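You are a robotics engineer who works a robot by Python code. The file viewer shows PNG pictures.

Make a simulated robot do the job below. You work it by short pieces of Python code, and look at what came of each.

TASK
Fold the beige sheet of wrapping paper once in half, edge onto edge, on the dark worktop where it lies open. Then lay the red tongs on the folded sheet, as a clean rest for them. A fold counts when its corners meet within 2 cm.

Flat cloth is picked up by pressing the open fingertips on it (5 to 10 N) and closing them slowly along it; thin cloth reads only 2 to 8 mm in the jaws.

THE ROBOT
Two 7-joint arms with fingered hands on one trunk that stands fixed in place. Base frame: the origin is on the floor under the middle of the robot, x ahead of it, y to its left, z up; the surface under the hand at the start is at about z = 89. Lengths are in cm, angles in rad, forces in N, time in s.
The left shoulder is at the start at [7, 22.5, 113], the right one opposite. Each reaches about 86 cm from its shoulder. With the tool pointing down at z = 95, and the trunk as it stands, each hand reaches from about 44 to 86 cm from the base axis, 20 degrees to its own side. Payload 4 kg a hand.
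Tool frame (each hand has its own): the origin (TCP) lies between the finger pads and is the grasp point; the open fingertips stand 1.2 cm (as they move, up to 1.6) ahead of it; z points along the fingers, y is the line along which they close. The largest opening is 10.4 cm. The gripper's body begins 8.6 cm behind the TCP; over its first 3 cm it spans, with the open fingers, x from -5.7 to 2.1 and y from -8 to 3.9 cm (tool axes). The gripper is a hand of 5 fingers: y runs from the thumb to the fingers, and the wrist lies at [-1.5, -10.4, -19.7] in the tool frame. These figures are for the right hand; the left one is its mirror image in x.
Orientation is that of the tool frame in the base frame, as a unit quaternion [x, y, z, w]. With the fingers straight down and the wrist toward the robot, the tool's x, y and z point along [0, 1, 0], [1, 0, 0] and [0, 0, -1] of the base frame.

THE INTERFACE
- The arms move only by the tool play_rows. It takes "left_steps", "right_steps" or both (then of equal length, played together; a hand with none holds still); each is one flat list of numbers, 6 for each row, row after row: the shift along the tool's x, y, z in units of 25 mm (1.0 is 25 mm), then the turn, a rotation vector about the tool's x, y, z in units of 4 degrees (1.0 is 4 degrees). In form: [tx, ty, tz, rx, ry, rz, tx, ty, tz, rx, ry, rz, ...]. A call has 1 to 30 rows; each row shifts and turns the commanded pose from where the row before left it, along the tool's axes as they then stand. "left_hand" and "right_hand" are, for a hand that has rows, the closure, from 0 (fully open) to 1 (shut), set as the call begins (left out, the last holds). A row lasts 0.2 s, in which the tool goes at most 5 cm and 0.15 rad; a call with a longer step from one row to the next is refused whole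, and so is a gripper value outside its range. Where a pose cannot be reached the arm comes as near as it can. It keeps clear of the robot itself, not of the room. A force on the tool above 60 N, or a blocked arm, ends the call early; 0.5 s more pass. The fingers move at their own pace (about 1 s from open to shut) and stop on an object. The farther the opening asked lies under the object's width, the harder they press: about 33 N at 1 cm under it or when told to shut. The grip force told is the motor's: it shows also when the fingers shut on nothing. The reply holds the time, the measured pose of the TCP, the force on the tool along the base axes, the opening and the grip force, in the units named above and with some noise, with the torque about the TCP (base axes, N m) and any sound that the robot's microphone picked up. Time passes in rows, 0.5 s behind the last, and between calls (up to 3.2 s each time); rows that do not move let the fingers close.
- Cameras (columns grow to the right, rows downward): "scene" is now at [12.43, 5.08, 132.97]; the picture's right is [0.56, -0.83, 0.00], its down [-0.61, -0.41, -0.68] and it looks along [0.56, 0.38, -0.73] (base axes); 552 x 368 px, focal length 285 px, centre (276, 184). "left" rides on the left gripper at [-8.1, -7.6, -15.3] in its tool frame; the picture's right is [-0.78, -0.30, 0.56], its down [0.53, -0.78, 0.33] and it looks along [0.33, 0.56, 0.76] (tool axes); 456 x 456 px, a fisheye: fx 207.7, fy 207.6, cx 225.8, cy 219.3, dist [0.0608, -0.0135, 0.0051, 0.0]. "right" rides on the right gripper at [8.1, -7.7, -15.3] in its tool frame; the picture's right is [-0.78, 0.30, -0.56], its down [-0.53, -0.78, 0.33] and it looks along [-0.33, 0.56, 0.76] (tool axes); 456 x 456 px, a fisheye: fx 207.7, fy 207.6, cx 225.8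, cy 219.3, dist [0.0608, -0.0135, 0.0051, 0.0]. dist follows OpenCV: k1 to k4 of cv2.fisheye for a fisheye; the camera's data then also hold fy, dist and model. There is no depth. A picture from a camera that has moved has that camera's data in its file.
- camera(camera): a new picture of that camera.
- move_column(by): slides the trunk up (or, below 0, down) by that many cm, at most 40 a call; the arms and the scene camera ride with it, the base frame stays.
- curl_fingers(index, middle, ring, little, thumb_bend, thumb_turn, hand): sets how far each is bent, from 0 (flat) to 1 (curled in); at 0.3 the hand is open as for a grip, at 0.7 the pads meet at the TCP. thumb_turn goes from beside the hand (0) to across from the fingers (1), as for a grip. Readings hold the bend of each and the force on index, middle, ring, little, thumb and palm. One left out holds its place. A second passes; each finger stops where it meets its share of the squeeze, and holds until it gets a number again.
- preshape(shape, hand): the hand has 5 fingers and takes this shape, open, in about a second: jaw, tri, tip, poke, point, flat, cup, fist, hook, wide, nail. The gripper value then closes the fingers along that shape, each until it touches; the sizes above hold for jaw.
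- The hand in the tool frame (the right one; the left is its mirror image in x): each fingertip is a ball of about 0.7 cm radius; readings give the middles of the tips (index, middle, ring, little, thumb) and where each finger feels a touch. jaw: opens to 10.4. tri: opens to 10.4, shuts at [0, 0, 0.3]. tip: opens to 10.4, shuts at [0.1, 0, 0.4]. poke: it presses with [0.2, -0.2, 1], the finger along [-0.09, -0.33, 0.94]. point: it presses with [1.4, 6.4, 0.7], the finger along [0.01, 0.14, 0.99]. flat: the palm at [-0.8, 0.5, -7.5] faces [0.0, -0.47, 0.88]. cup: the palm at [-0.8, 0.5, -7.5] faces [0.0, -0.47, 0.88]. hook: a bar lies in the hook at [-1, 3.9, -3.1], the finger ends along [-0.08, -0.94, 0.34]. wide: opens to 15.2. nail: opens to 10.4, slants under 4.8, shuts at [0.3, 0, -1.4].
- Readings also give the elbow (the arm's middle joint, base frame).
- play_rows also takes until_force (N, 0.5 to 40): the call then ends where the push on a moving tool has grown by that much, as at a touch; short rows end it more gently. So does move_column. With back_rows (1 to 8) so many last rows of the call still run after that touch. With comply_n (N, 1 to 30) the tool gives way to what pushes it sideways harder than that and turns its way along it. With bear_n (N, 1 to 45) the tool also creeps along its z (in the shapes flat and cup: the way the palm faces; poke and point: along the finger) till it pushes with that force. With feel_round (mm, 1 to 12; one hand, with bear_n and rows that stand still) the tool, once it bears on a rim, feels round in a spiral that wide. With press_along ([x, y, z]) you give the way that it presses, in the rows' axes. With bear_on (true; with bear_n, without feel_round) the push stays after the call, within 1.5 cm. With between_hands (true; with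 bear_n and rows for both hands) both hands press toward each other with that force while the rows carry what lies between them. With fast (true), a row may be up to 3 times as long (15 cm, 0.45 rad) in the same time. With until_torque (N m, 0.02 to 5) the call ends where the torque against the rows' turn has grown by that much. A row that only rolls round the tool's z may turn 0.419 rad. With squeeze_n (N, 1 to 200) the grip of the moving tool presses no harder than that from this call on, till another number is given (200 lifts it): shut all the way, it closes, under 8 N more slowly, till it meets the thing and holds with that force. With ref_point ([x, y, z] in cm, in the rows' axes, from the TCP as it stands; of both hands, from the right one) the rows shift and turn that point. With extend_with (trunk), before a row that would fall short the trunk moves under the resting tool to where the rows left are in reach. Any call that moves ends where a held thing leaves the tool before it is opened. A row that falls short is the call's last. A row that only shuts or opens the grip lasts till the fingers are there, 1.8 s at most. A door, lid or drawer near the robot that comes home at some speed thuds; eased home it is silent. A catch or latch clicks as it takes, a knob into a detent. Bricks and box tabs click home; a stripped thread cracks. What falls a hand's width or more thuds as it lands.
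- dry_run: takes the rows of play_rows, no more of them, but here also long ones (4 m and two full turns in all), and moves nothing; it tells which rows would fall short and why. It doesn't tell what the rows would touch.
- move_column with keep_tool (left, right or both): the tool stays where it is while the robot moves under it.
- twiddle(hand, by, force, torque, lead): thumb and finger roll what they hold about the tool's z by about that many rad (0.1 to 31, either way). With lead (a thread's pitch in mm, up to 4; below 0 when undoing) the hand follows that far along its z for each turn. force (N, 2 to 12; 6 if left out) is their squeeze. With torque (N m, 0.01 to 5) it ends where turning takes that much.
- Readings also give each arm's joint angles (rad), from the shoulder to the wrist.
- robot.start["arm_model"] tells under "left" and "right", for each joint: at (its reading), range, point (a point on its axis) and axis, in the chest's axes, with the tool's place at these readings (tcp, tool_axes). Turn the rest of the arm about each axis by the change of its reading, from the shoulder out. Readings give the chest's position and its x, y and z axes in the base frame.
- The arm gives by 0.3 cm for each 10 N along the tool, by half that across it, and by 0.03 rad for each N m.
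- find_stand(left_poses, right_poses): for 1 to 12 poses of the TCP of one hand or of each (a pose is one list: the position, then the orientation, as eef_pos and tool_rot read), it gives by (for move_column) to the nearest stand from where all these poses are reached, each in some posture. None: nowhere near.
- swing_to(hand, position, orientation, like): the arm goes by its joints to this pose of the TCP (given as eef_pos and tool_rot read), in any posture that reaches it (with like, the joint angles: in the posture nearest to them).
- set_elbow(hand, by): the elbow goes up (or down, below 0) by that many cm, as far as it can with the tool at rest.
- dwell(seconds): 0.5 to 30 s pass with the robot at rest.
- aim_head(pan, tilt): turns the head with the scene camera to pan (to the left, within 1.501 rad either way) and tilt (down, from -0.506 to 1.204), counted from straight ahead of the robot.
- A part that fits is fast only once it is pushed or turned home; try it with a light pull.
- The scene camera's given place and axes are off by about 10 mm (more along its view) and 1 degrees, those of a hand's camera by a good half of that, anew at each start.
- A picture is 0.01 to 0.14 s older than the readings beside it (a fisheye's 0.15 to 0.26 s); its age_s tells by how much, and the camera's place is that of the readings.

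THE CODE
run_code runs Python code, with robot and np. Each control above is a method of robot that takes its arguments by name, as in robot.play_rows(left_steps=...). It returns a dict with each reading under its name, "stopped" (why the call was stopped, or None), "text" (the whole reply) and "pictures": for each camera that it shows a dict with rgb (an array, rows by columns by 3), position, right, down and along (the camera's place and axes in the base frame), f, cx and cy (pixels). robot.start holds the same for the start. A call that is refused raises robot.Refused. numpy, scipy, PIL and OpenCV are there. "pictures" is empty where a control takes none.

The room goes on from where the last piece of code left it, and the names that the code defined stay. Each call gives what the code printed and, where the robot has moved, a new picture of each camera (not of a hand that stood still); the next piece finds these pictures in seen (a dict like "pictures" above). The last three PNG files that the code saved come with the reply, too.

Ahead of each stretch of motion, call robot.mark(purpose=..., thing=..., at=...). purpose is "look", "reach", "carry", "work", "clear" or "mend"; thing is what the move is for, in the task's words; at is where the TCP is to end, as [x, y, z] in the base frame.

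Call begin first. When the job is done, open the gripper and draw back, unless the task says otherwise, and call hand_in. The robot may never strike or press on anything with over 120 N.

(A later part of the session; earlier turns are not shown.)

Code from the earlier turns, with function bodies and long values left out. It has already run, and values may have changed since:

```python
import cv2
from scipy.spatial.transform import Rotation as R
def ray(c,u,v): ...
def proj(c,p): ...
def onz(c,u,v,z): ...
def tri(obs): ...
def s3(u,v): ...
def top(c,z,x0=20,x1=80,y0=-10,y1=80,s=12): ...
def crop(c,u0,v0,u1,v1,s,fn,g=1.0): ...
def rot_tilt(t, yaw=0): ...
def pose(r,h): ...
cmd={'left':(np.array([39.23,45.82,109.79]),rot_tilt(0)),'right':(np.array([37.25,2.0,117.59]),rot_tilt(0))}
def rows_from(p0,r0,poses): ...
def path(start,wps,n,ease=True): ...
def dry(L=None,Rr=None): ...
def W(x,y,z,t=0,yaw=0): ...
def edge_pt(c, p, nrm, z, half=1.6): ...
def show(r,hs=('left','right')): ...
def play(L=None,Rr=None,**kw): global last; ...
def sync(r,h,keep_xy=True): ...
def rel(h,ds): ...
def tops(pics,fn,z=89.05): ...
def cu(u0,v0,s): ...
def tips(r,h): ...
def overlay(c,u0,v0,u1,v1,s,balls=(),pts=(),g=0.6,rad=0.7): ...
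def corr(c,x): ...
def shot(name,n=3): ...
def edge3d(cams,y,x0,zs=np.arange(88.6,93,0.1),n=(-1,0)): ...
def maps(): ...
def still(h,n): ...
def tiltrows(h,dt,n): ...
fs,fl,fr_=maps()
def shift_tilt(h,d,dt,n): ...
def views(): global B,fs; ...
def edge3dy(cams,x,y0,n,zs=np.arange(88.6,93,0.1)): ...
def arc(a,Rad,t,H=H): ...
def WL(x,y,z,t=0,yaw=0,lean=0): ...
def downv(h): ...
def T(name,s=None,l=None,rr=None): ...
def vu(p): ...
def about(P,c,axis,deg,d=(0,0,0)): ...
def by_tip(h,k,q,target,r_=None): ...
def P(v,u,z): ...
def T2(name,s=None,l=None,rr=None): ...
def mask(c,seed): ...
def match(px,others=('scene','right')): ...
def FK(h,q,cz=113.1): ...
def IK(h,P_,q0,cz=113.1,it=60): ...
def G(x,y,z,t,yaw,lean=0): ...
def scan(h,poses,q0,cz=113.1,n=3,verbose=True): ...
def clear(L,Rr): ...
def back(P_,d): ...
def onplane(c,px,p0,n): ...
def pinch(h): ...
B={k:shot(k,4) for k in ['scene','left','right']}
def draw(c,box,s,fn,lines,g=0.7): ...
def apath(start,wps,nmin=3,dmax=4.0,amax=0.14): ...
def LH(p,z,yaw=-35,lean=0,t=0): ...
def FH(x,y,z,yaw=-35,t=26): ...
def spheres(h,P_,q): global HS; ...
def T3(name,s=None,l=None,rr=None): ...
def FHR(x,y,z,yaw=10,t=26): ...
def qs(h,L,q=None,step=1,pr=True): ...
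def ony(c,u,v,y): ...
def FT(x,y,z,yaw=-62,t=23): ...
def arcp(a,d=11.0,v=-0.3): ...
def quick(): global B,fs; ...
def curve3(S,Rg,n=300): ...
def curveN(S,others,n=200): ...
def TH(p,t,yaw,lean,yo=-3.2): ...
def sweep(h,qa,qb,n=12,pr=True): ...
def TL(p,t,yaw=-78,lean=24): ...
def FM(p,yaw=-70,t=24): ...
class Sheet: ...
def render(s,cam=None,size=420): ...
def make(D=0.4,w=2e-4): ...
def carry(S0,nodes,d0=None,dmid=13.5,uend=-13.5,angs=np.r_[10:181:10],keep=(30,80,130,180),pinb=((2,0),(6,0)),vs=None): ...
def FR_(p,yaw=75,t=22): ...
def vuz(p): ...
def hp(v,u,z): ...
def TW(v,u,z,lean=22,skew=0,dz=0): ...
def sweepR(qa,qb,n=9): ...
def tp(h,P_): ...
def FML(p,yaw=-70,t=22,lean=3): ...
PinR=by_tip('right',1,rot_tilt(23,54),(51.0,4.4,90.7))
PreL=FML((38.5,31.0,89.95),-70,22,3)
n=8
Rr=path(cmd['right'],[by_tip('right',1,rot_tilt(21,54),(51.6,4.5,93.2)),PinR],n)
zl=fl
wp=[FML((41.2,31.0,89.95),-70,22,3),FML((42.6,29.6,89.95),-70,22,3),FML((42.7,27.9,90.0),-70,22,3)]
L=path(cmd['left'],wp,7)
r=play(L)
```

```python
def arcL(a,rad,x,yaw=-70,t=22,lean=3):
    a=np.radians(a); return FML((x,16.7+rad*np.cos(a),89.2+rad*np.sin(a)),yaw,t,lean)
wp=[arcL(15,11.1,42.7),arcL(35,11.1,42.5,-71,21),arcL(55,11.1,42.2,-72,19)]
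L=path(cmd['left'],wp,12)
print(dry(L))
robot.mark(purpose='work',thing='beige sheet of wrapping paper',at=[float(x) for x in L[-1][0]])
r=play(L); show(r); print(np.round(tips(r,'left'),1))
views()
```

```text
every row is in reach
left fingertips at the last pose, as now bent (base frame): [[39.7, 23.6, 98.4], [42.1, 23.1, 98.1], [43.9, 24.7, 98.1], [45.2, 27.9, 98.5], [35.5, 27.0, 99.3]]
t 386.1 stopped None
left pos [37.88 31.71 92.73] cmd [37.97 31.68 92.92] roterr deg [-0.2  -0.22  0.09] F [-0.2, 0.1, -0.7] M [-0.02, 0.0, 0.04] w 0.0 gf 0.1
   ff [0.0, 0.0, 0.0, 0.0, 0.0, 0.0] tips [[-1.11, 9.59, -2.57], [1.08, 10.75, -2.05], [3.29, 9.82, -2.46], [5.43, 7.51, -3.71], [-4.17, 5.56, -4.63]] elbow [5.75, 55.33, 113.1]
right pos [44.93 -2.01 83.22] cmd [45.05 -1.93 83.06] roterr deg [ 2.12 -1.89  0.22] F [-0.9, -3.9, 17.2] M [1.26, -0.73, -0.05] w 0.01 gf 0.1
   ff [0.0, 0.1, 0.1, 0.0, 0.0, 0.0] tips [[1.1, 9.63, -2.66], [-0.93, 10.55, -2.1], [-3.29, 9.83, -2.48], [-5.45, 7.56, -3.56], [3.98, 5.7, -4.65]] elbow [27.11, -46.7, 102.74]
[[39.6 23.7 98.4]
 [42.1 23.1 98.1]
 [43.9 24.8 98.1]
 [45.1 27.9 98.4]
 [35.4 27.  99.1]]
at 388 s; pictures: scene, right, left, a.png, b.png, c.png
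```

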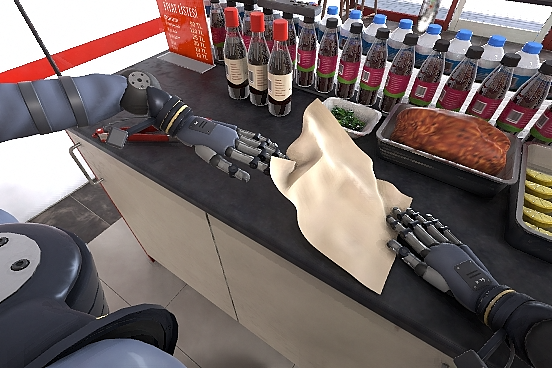

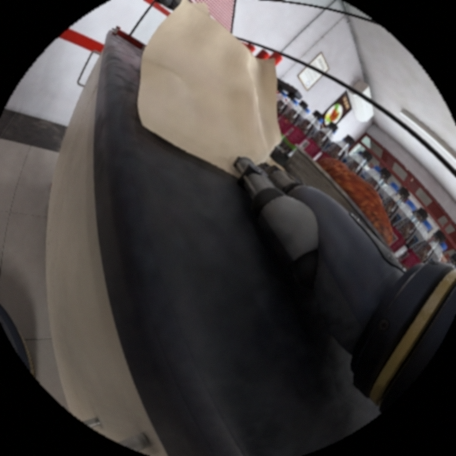

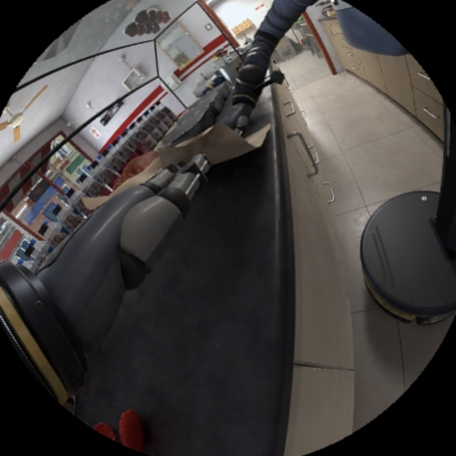

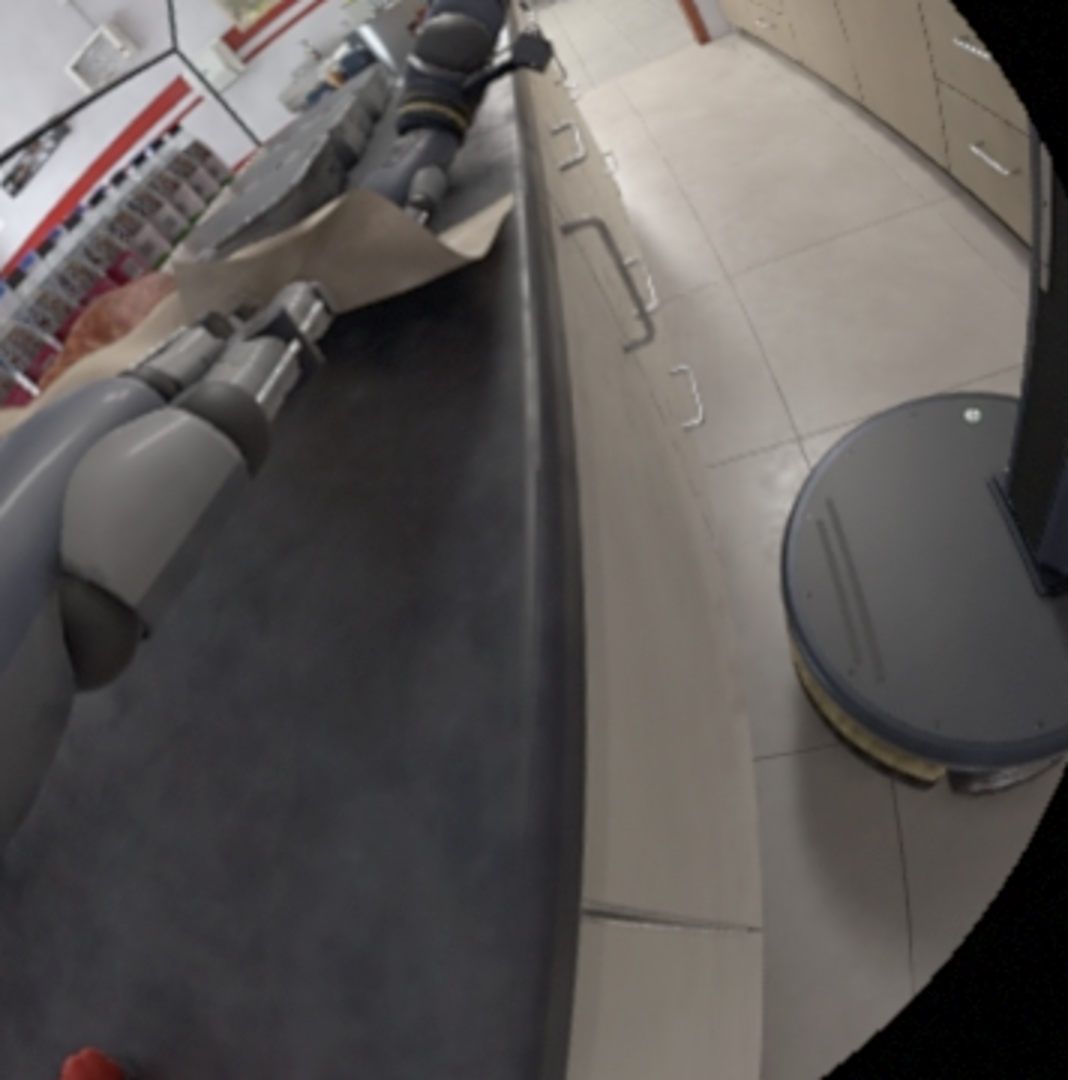

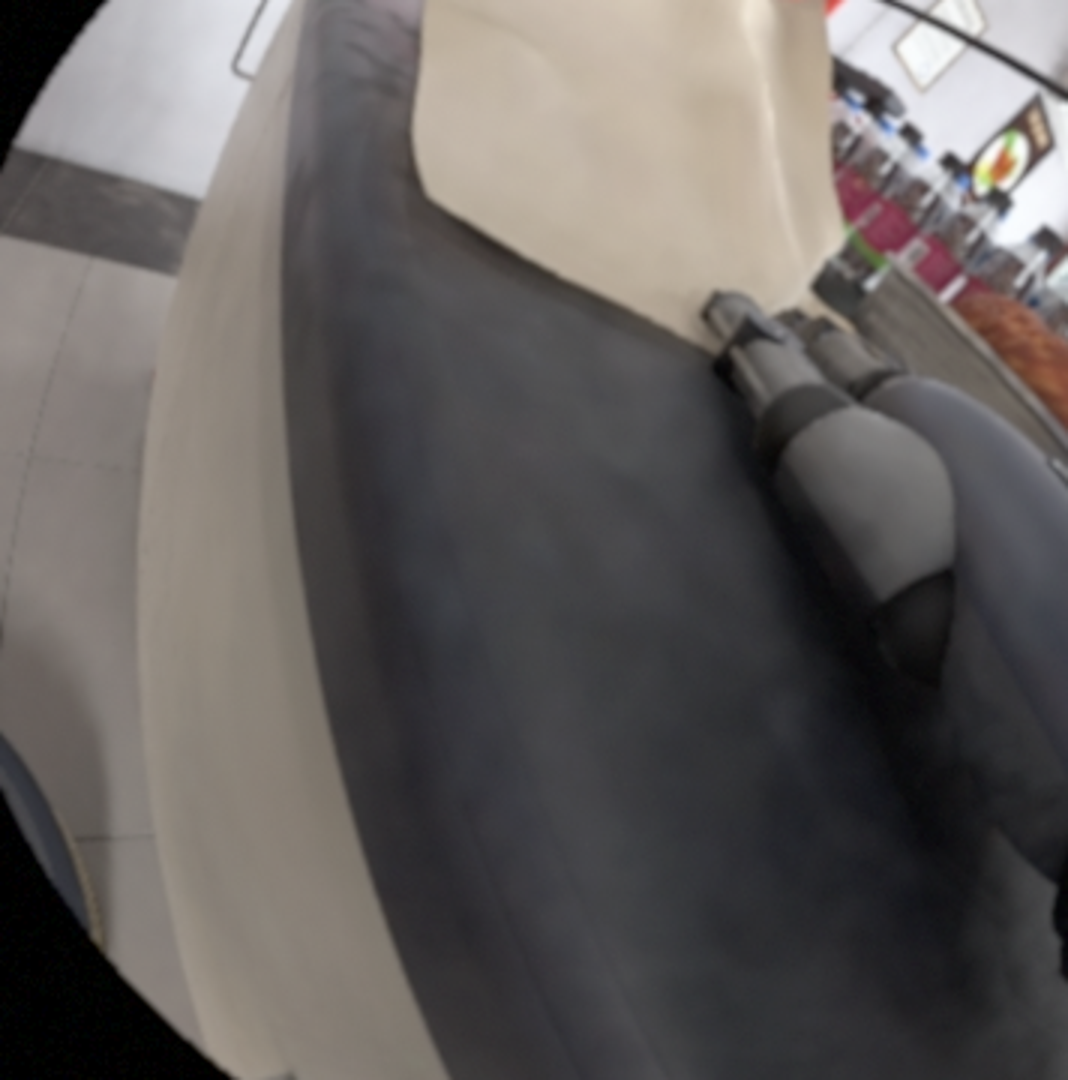

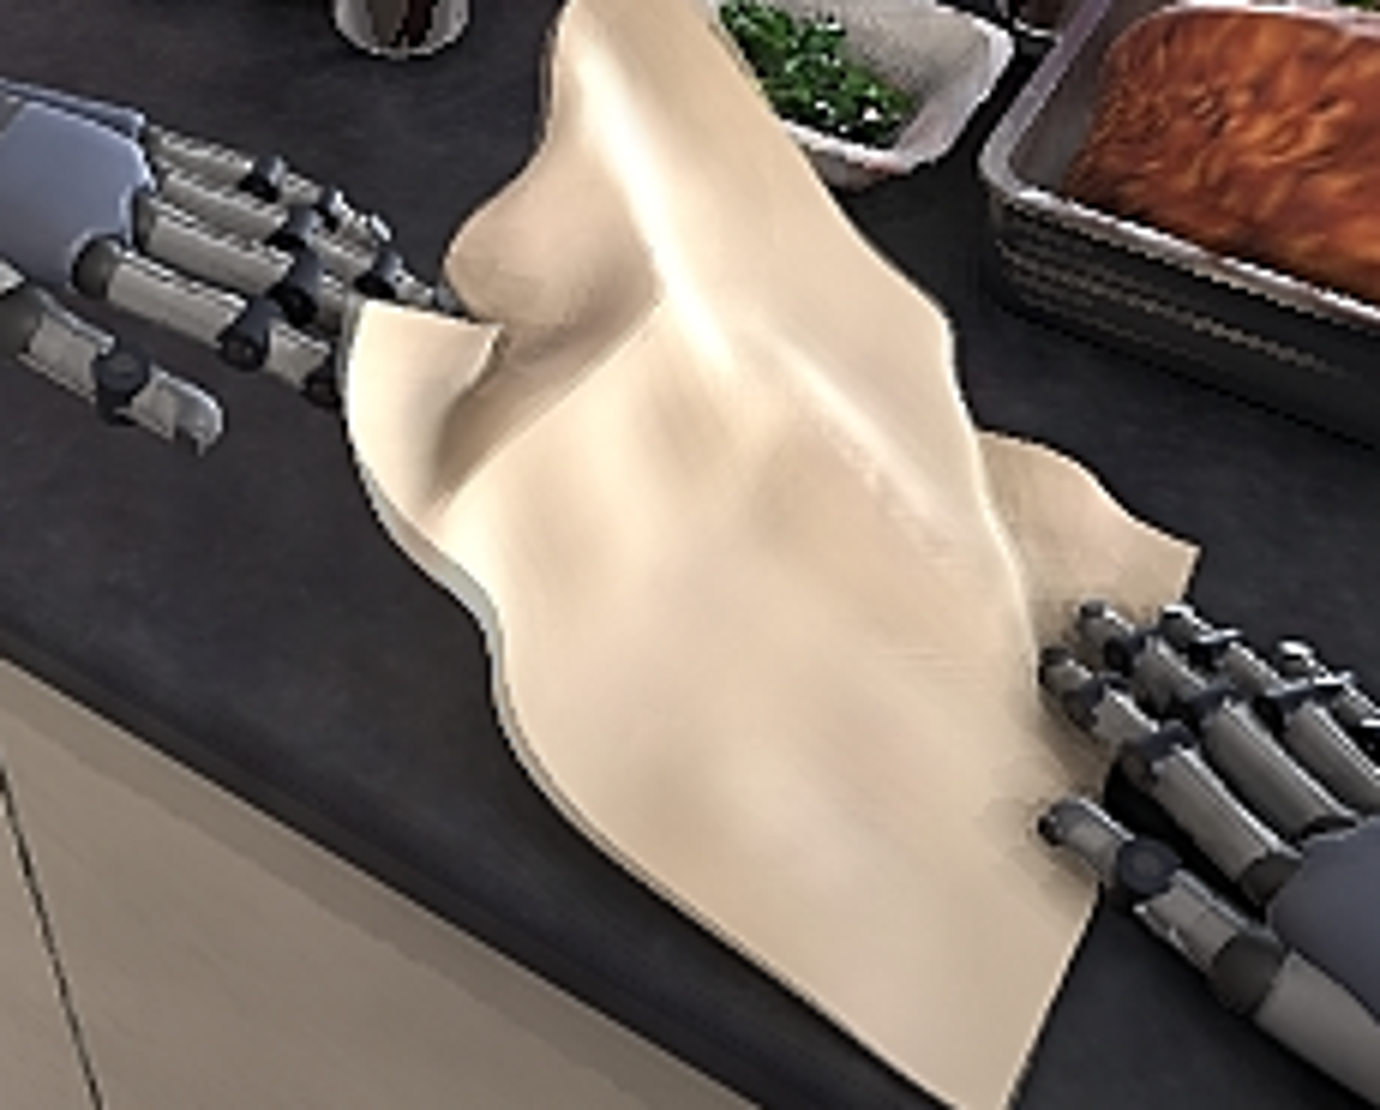

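```python
def views2(sb=(220,70,450,310),lb=(60,90,300,260),rb=(110,0,330,200),n=3):
    global B,fs,fl,fr_,zl
    B={k:shot(k,n) for k in ['scene','left','right']}
    crop(B['left'],*lb,5,'a.png',0.7); fl=cu(lb[0],lb[1],5); zl=fl
    crop(B['right'],*rb,5,'b.png',0.8); fr_=cu(rb[0],rb[1],5)
    crop(B['scene'],*sb,5,'c.png',1.1); fs=cu(sb[0],sb[1],5)
fl0,fr0=fl,fr_
views2()
```

```text
at 388 s; pictures: a.png, b.png, c.png
```

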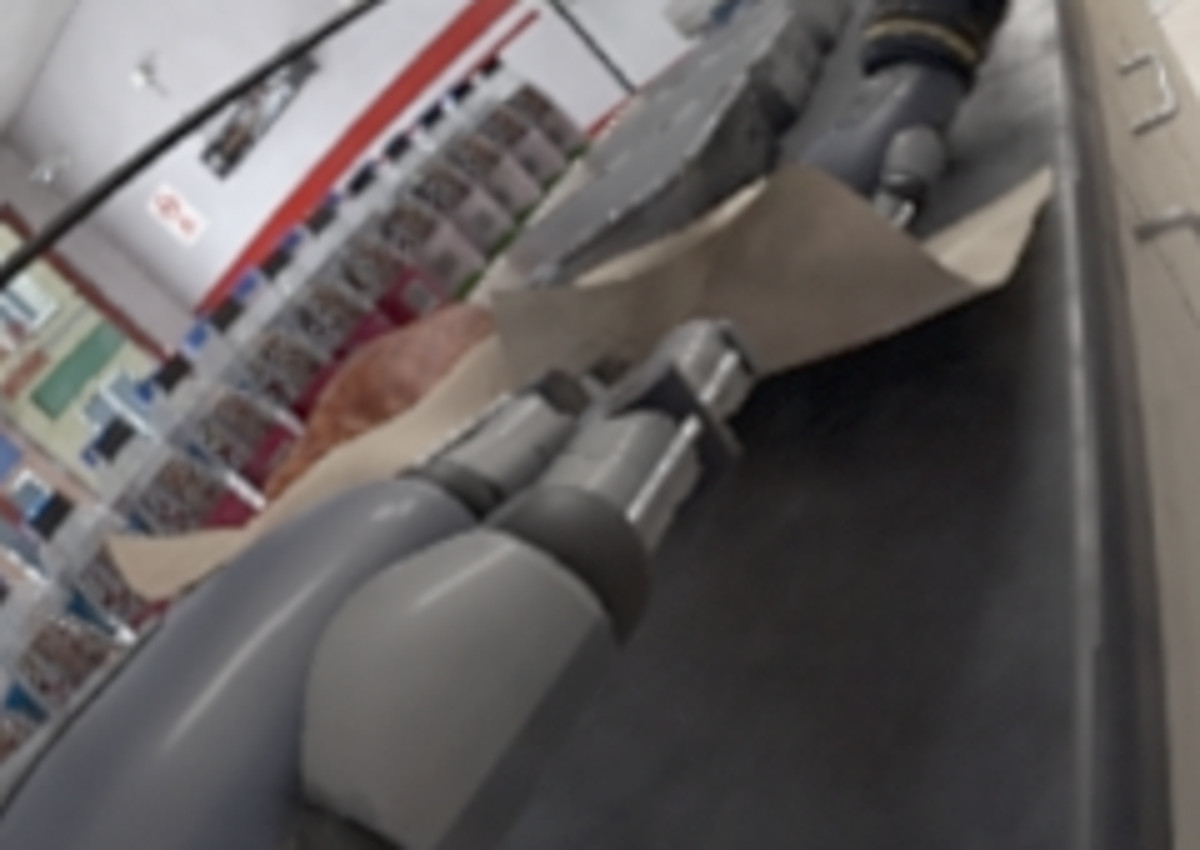

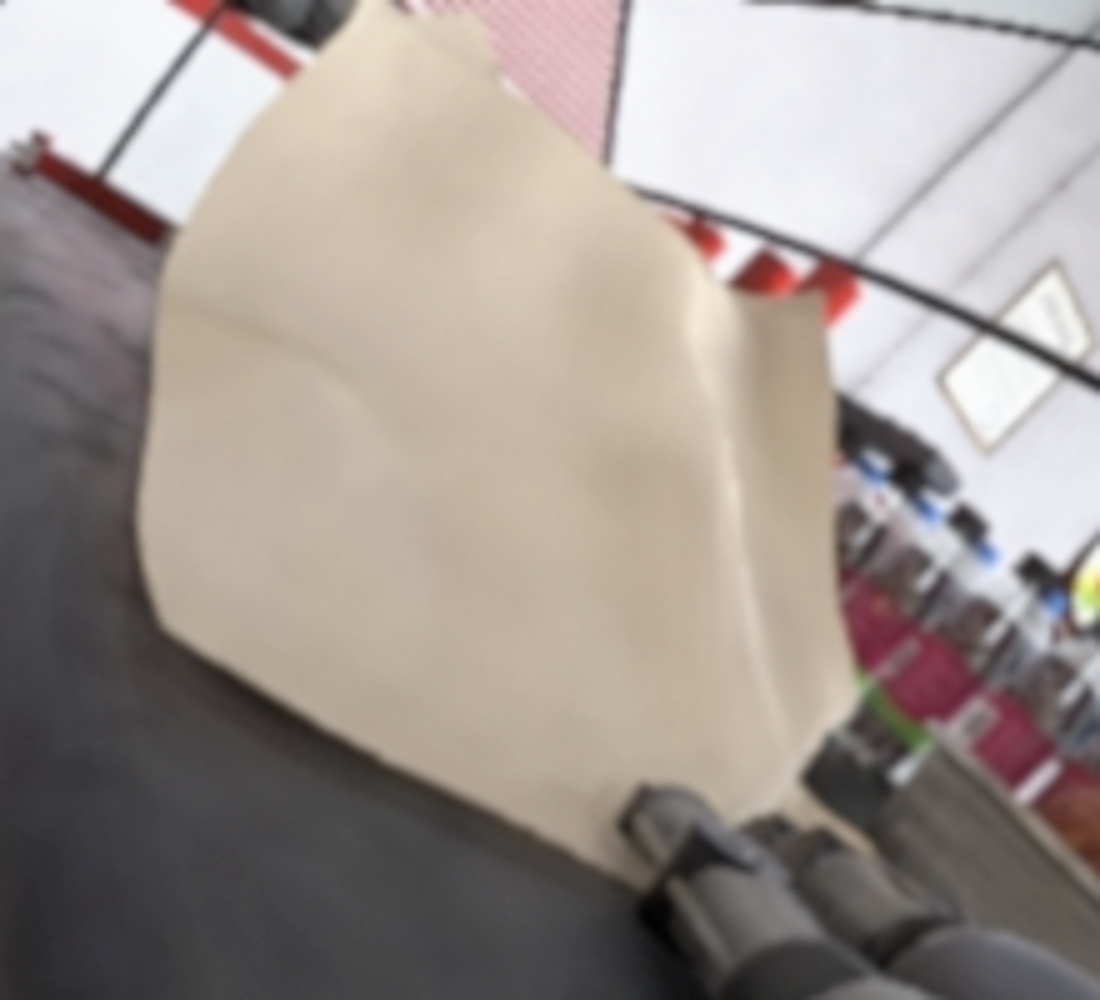

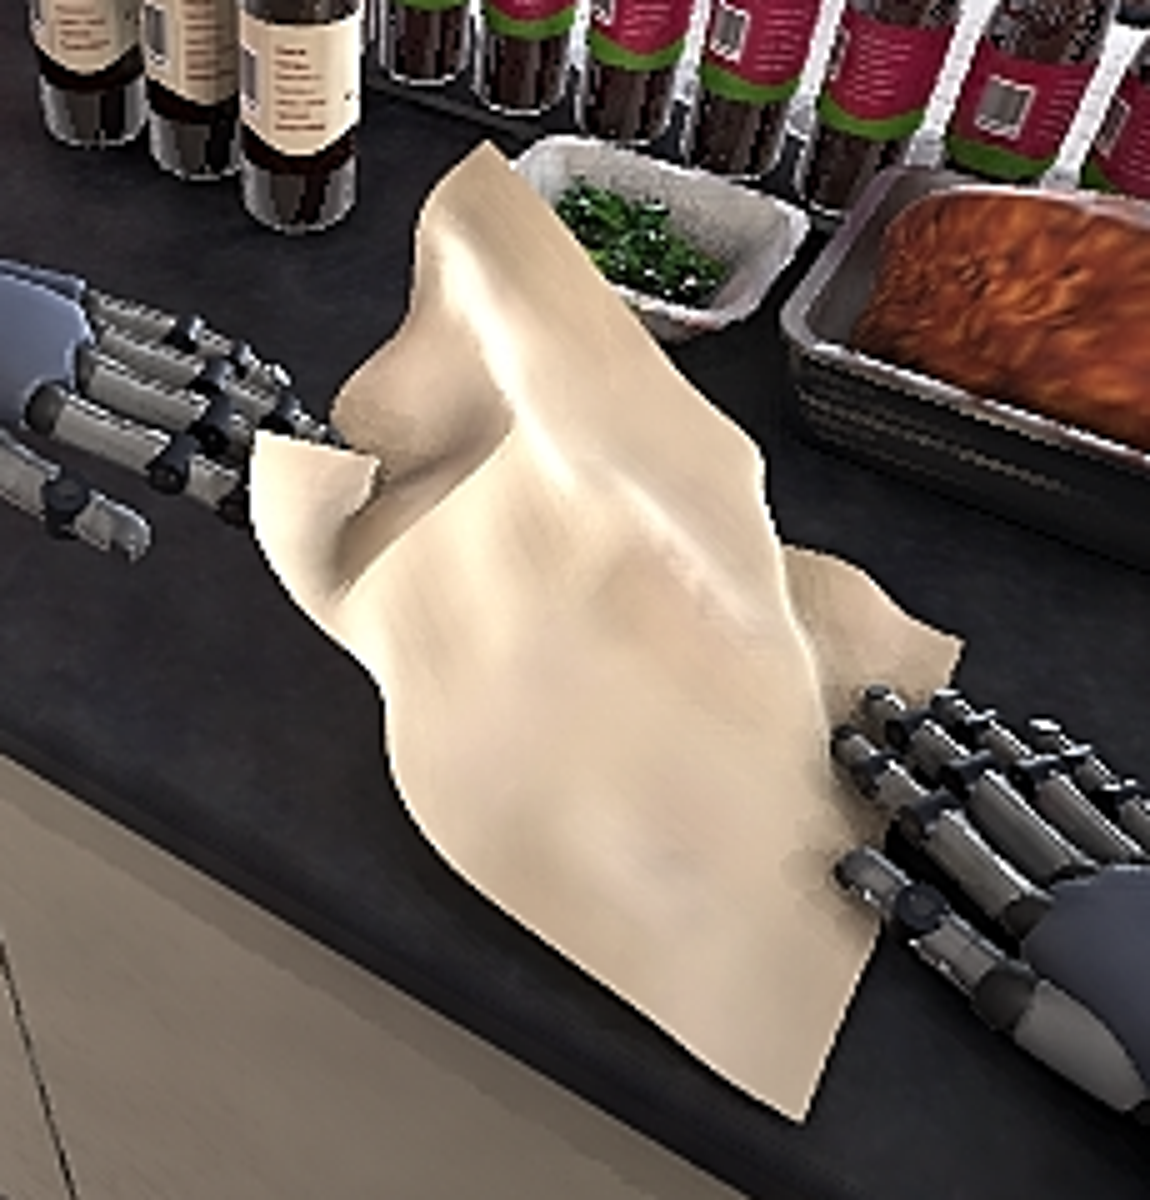

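```python
NLp=T3('NL',(257,433),(492,291),(375,0))
NRp=T3('NR',(804,1120),(1050,168),(163,625))
FLp=T3('FL',(488,142),(105,537),(822,292))
T3('kink left edge',(378,460),None,(475,15))
T3('far kink',(760,455),None,(858,700))
print('near edge')
near=curveN([(252,500),(275,570),(335,635),(382,690),(392,780),(440,860),(560,950),(700,1050)],[(B['left'],fl,[(492,291),(600,285),(720,235),(790,165),(860,200),(960,280),(1000,285),(1050,168)]),(B['right'],fr_,[(375,0),(310,65),(240,140),(165,260),(150,400),(137,510),(163,625)])])
print('far edge')
far=curveN([(550,205),(620,300),(690,385),(760,455),(780,545)],[(B['right'],fr_,[(822,292),(835,400),(838,560),(858,700),(800,770)])])
print('left edge')
le=curveN([(425,205),(412,290),(390,345),(335,400),(345,440)],[(B['left'],fl,[(105,537),(145,598),(190,580),(250,520),(320,450),(400,415),(490,340)])])
```

```text
NL [ 38.5  25.1 101.6] err 11.8
NR [34.2  1.5 89.8] err 3.5
FL [ 55.6  25.  104.2] err 0.6
kink left edge [ 39.4  20.9 101.7] err 9.0
far kink [57.3 12.3 93.6] err 0.4
near edge
(252, 500) [ 38.   23.7 100.7] [1.5 8.4]
(275, 570) [36.6 21.9 99.7] [0.7 0.8]
(335, 635) [35.8 19.2 99.1] [1.3 1.5]
(382, 690) [35.6 17.4 97.9] [0.6 1. ]
(392, 780) [35.1 16.5 94.5] [0.3 0.4]
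(440, 860) [34.7 14.3 92.1] [0.5 0.9]
(560, 950) [34.3  9.7 91.4] [0.1 0.8]
(700, 1050) [34.   4.8 90.8] [0.9 2. ]
far edge
(550, 205) [ 56.6  22.6 101.9] [0.1]
(620, 300) [56.1 19.  99.2] [0.1]
(690, 385) [56.5 15.6 96.2] [0.1]
(760, 455) [56.9 12.3 93.9] [0.]
(780, 545) [54.8 10.1 91.8] [0.1]
left edge
(425, 205) [ 53.6  26.4 102.1] [0.1]
(412, 290) [ 49.5  24.5 101.5] [0.2]
(390, 345) [ 46.5  23.7 101.3] [0.3]
(335, 400) [ 43.3  23.9 100.9] [0.2]
(345, 440) [ 42.   22.7 100.7] [0.2]
at 388 s; pictures: none, as the robot has not moved
```

```python
wp=[FML((42.1,19.8,100.8),-73,17,3),FML((41.8,15.0,102.2),-74,14,3)]
L=path(cmd['left'],wp,10)
print(dry(L))
robot.mark(purpose='work',thing='beige sheet of wrapping paper',at=[float(x) for x in L[-1][0]])
r=play(L); show(r); print(np.round(tips(r,'left'),1))
views2(rb=(110,0,350,210),lb=(50,70,310,270))
```

```text
every row is in reach
left fingertips at the last pose, as now bent (base frame): [[39.3, 15.6, 102.4], [41.7, 15.1, 102.0], [43.6, 16.6, 102.1], [45.0, 19.7, 102.7], [35.2, 19.1, 103.7]]
t 390.4 stopped None
left pos [37.67 24.05 97.67] cmd [37.79 24.19 97.67] roterr deg [ 0.04 -0.07  0.1 ] F [-0.7, 0.7, 1.0] M [0.0, 0.0, -0.01] w 0.0 gf 0.0
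   ff [0.1, 0.0, 0.0, 0.0, 0.1, 0.1] tips [[-1.11, 9.59, -2.57], [1.13, 10.62, -1.93], [3.29, 9.82, -2.46], [5.43, 7.51, -3.71], [-4.17, 5.56, -4.63]] elbow [9.71, 55.51, 112.43]
right pos [45.12 -2.06 83.2 ] cmd [45.05 -1.93 83.06] roterr deg [ 2.33 -2.07  0.18] F [0.3, -1.5, 18.0] M [1.2, -0.71, -0.07] w 9.62 gf 0.0
   ff [0.1, 0.3, 0.2, 0.0, 0.0, 0.1] tips [[1.25, 9.61, -2.49], [-1.14, 10.6, -2.0], [-3.14, 9.79, -2.4], [-5.45, 7.56, -3.56], [3.98, 5.7, -4.65]] elbow [27.32, -46.97, 102.38]
[[ 39.2  15.5 102.5]
 [ 41.7  15.  102. ]
 [ 43.5  16.4 102.3]
 [ 44.9  19.5 102.8]
 [ 35.1  18.9 103.7]]
at 392 s; pictures: scene, left, a.png, b.png, c.png
```

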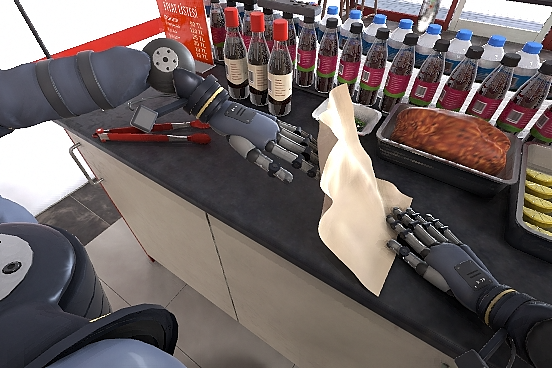

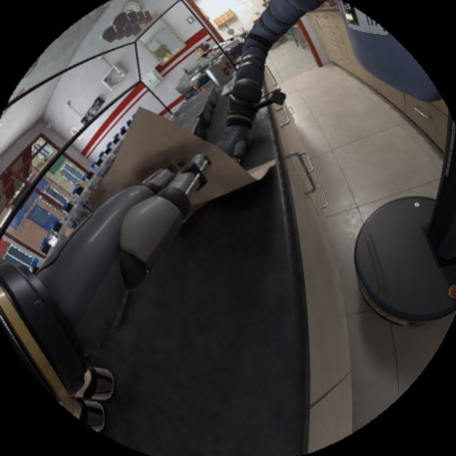

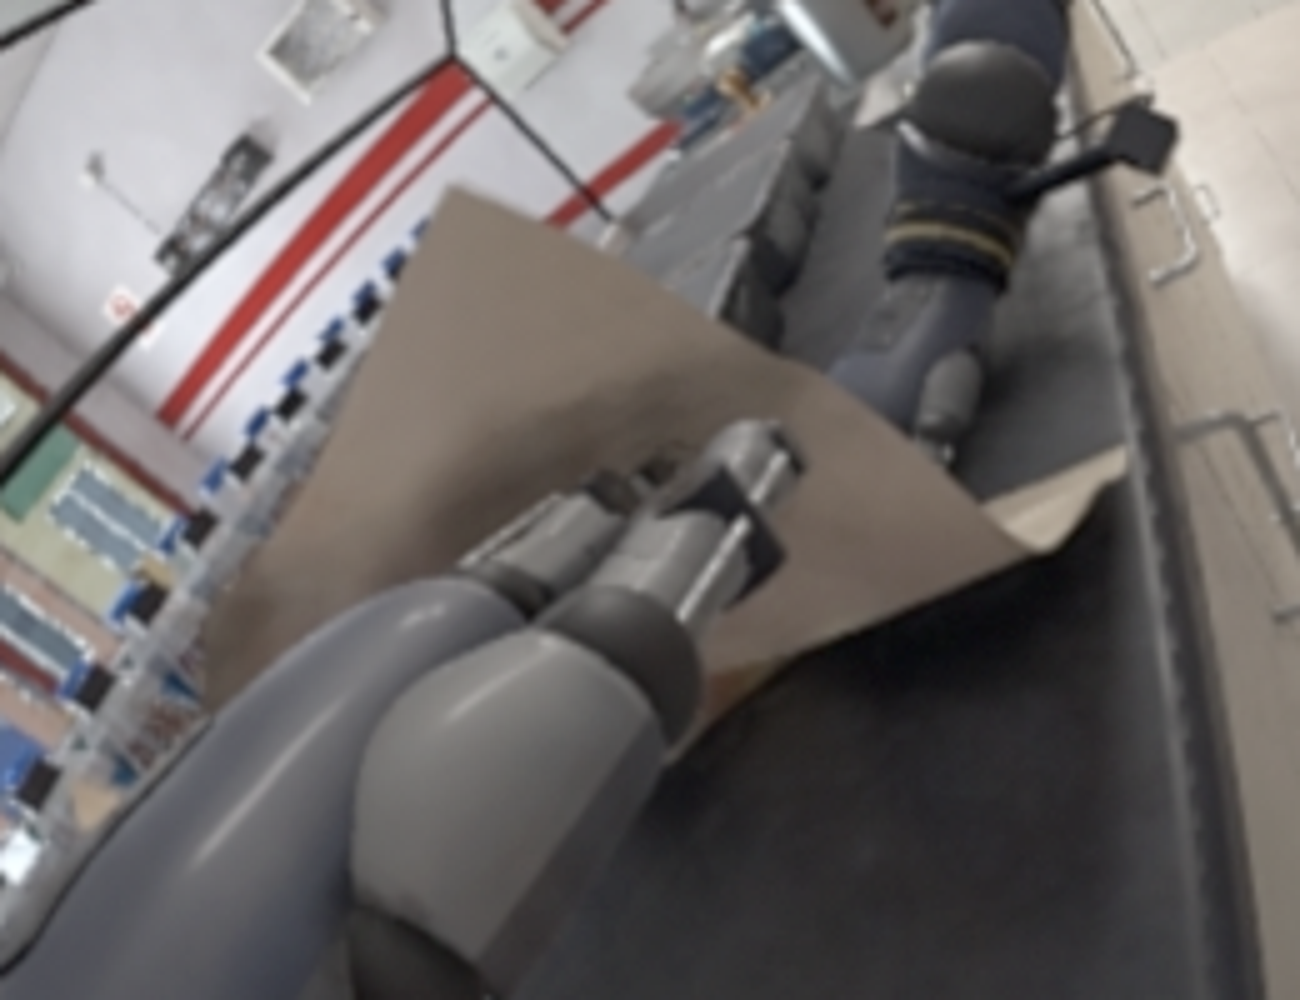

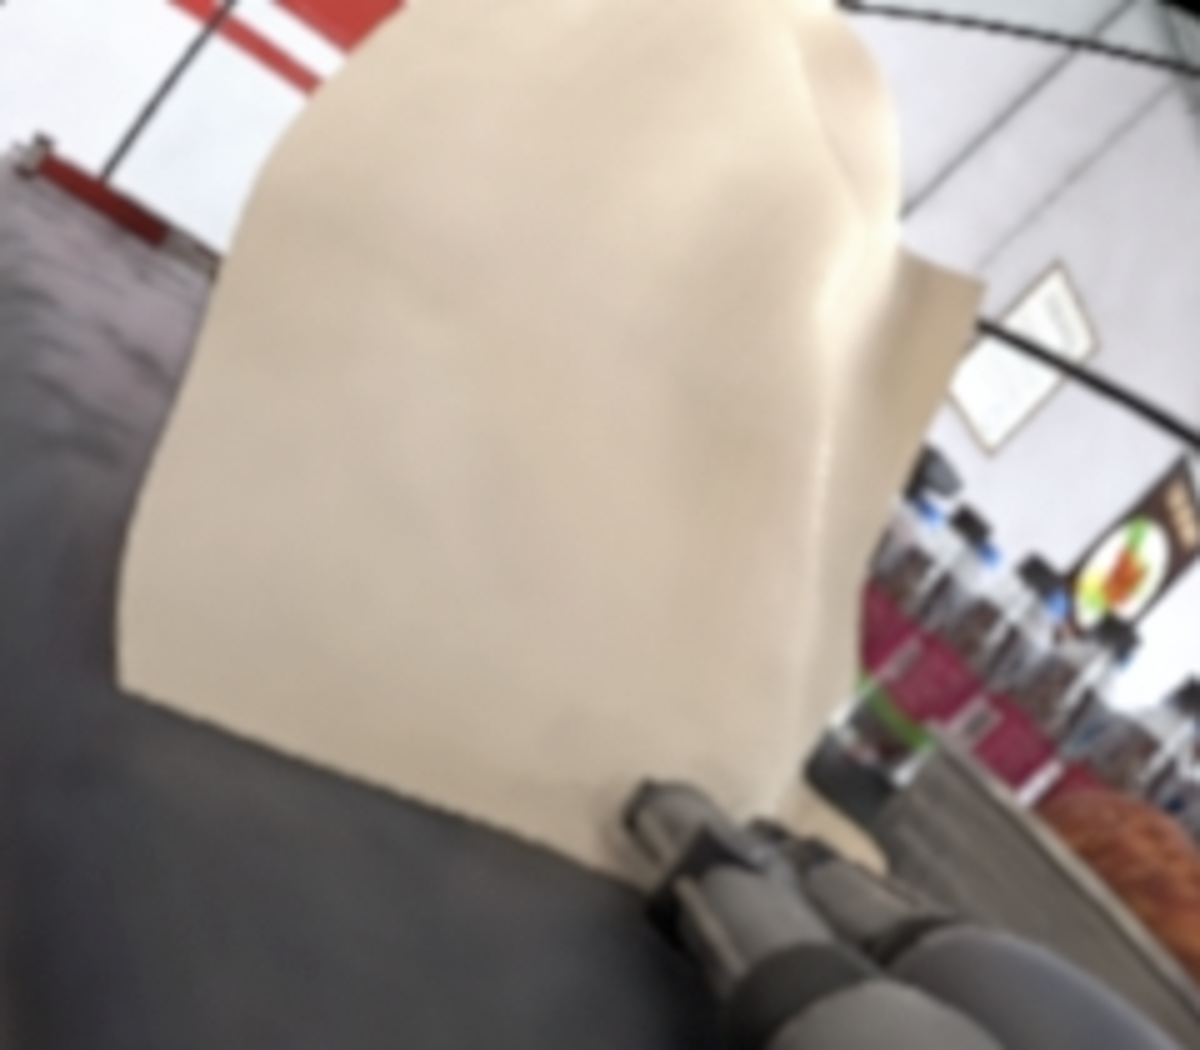

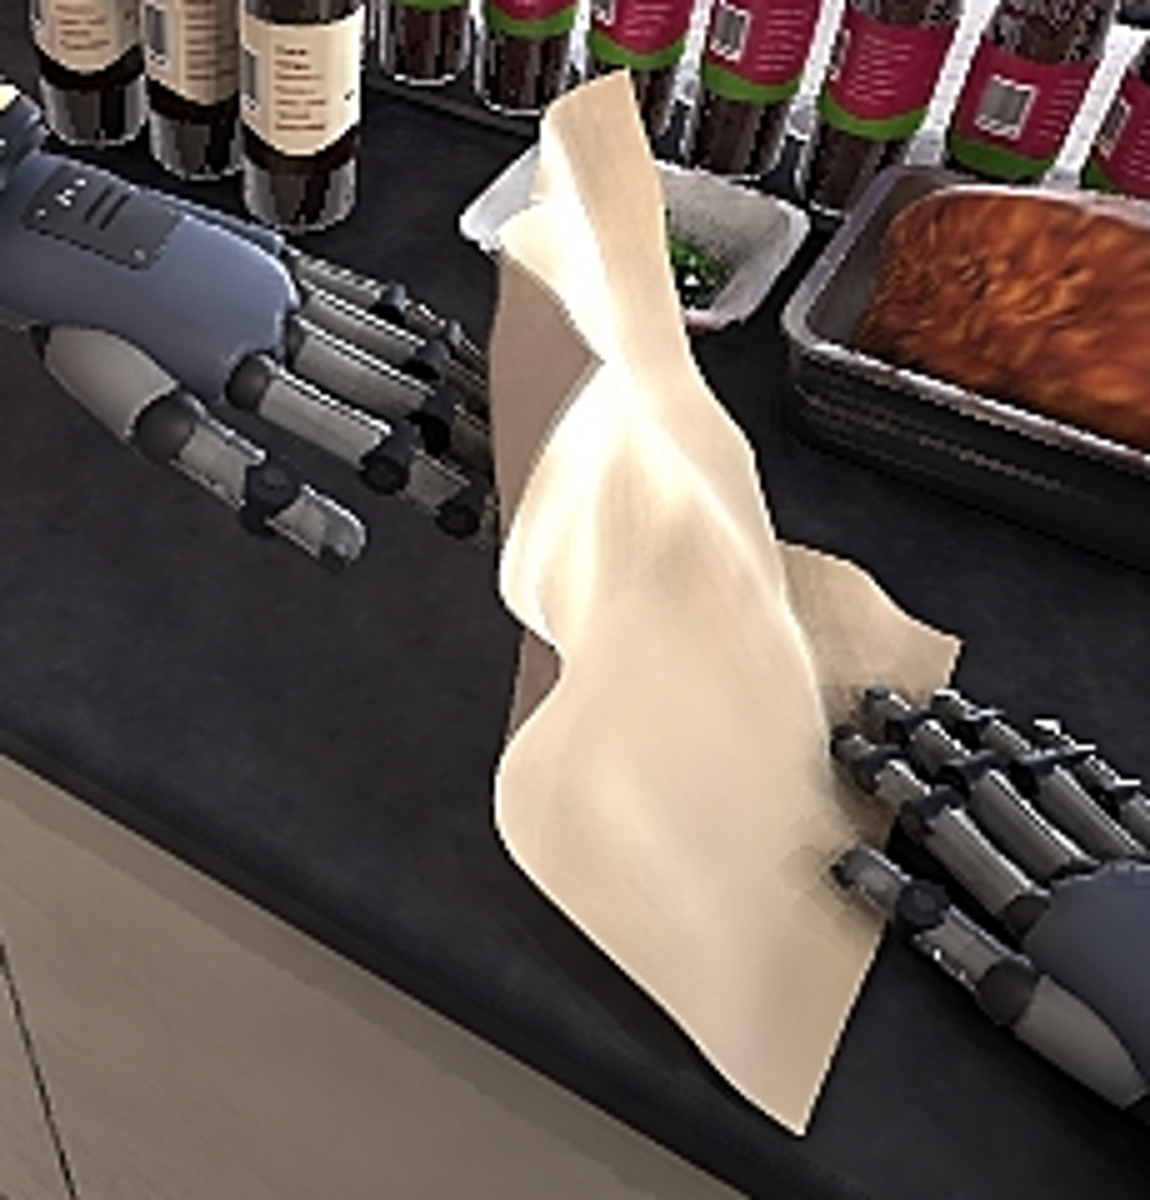

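```python
crop(B['right'],110,0,350,120,5,'e.png',0.8)
NLp=T3('NL',(603,358),(450,187),None)
NRp=T3('NR',(801,1133),(1124,450),(122,687))
FLp=T3('FL',(627,70),None,(985,287))
print('near edge')
near=curveN([(545,440),(505,560),(530,625),(560,665),(510,745),(500,820),(560,905),(680,1025)],[(B['left'],fl,[(450,187),(620,260),(780,360),(830,375),(940,465),(1020,548),(1050,552),(1095,490),(1124,470)])])
print('far edge')
far=curveN([(655,160),(670,260),(695,365),(750,450),(778,540)],[(B['right'],fr_,[(985,287),(940,390),(880,540),(862,600),(858,685),(805,765)])])
print('left edge')
le=curveN([(550,295),(500,255)],[(B['left'],fl,[(450,187),(390,310),(320,460),(240,580),(205,640),(200,700)])])
```

```text
NL [ 39.1  13.8 110. ] err 0.1
NR [34.2  1.5 89.1] err 3.7
FL [ 56.9  20.6 107.9] err 0.5
near edge
(545, 440) [ 42.2  16.  103.9] [53.6]
(505, 560) [ 37.1  14.7 103.9] [9.1]
(530, 625) [ 36.4  13.4 102.7] [0.3]
(560, 665) [ 36.4  12.4 101.7] [0.2]
(510, 745) [35.4 13.  98.7] [0.3]
(500, 820) [35.1 12.8 95.3] [0.1]
(560, 905) [34.6 10.2 93.4] [0.2]
(680, 1025) [34.4  5.7 90.9] [0.1]
far edge
(655, 160) [ 58.4  19.5 103.9] [1.9]
(670, 260) [65.5 20.1 95.2] [0.1]
(695, 365) [64.6 17.6 90.9] [0.1]
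(750, 450) [52.5 12.  97.7] [0.1]
(778, 540) [54.9 10.3 91.9] [0.1]
left edge
(550, 295) [ 48.7  19.  103.9] [26.3]
(500, 255) [ 49.9  21.5 103.9] [28.7]
at 392 s; pictures: e.png
```

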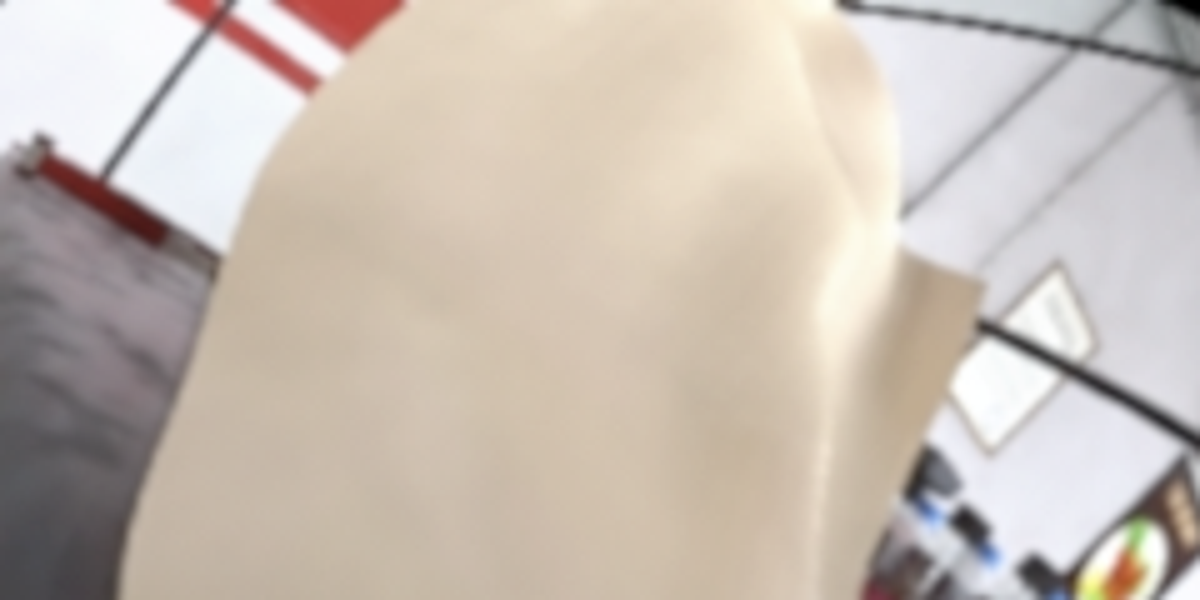

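```python
wp=[FML((41.5,10.6,102.6),-77,9,3),FML((41.2,6.8,101.2),-80,3,3)]
L=path(cmd['left'],wp,10)
print(dry(L)); clear(L,None); qs('left',L,step=5)
robot.mark(purpose='work',thing='beige sheet of wrapping paper',at=[float(x) for x in L[-1][0]])
r=play(L); show(r); print(np.round(tips(r,'left'),1))
views2(rb=(110,0,370,230),lb=(50,70,310,290))
```

```text
every row is in reach
left fingertips at the last pose, as now bent (base frame): [[38.7, 7.5, 101.7], [41.1, 6.9, 101.2], [43.1, 8.1, 101.4], [44.9, 10.8, 102.5], [35.2, 11.0, 103.9]]
gap between the arms: [16.0, 15.7, 15.3, 14.9, 14.3, 13.6, 13.0, 12.4, 11.9, 11.6] 
lowest non-tip part: 86.3
   [ 1.38  1.54 -1.31  2.17  2.25 -0.99 -0.81] 0.0 0.34
   [ 1.45  1.36 -1.28  2.2   2.1  -1.07 -0.57] 0.0 0.31
   [ 1.49  1.22 -1.29  2.2   2.   -1.13 -0.44] 0.0 0.31
t 394.1 stopped None
left pos [38.1  17.15 98.75] cmd [38.14 16.93 98.78] roterr deg [ 0.05 -0.08  0.26] F [0.7, -0.3, 0.1] M [0.0, -0.01, 0.01] w 0.0 gf 0.0
   ff [0.1, 0.1, 0.0, 0.0, 0.0, 0.0] tips [[-1.11, 9.59, -2.57], [1.14, 10.65, -1.98], [3.29, 9.82, -2.46], [5.43, 7.51, -3.71], [-4.17, 5.56, -4.63]] elbow [20.17, 52.97, 112.82]
right pos [45.01 -1.95 83.26] cmd [45.05 -1.93 83.06] roterr deg [ 2.43 -1.38  0.2 ] F [1.6, 0.4, 18.7] M [1.22, -0.75, -0.14] w 9.62 gf 0.0
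   ff [0.1, 0.6, 0.1, 0.1, 0.0, 0.0] tips [[1.25, 9.61, -2.49], [-1.14, 10.6, -2.0], [-3.3, 9.8, -2.4], [-5.45, 7.56, -3.56], [3.98, 5.7, -4.65]] elbow [26.86, -46.79, 102.78]
[[ 38.8   7.7 101.9]
 [ 41.2   7.  101.2]
 [ 43.2   8.2 101.5]
 [ 44.9  11.  102.6]
 [ 35.2  11.2 103.9]]
at 394 s; pictures: scene, right, left, a.png, b.png, c.png
```

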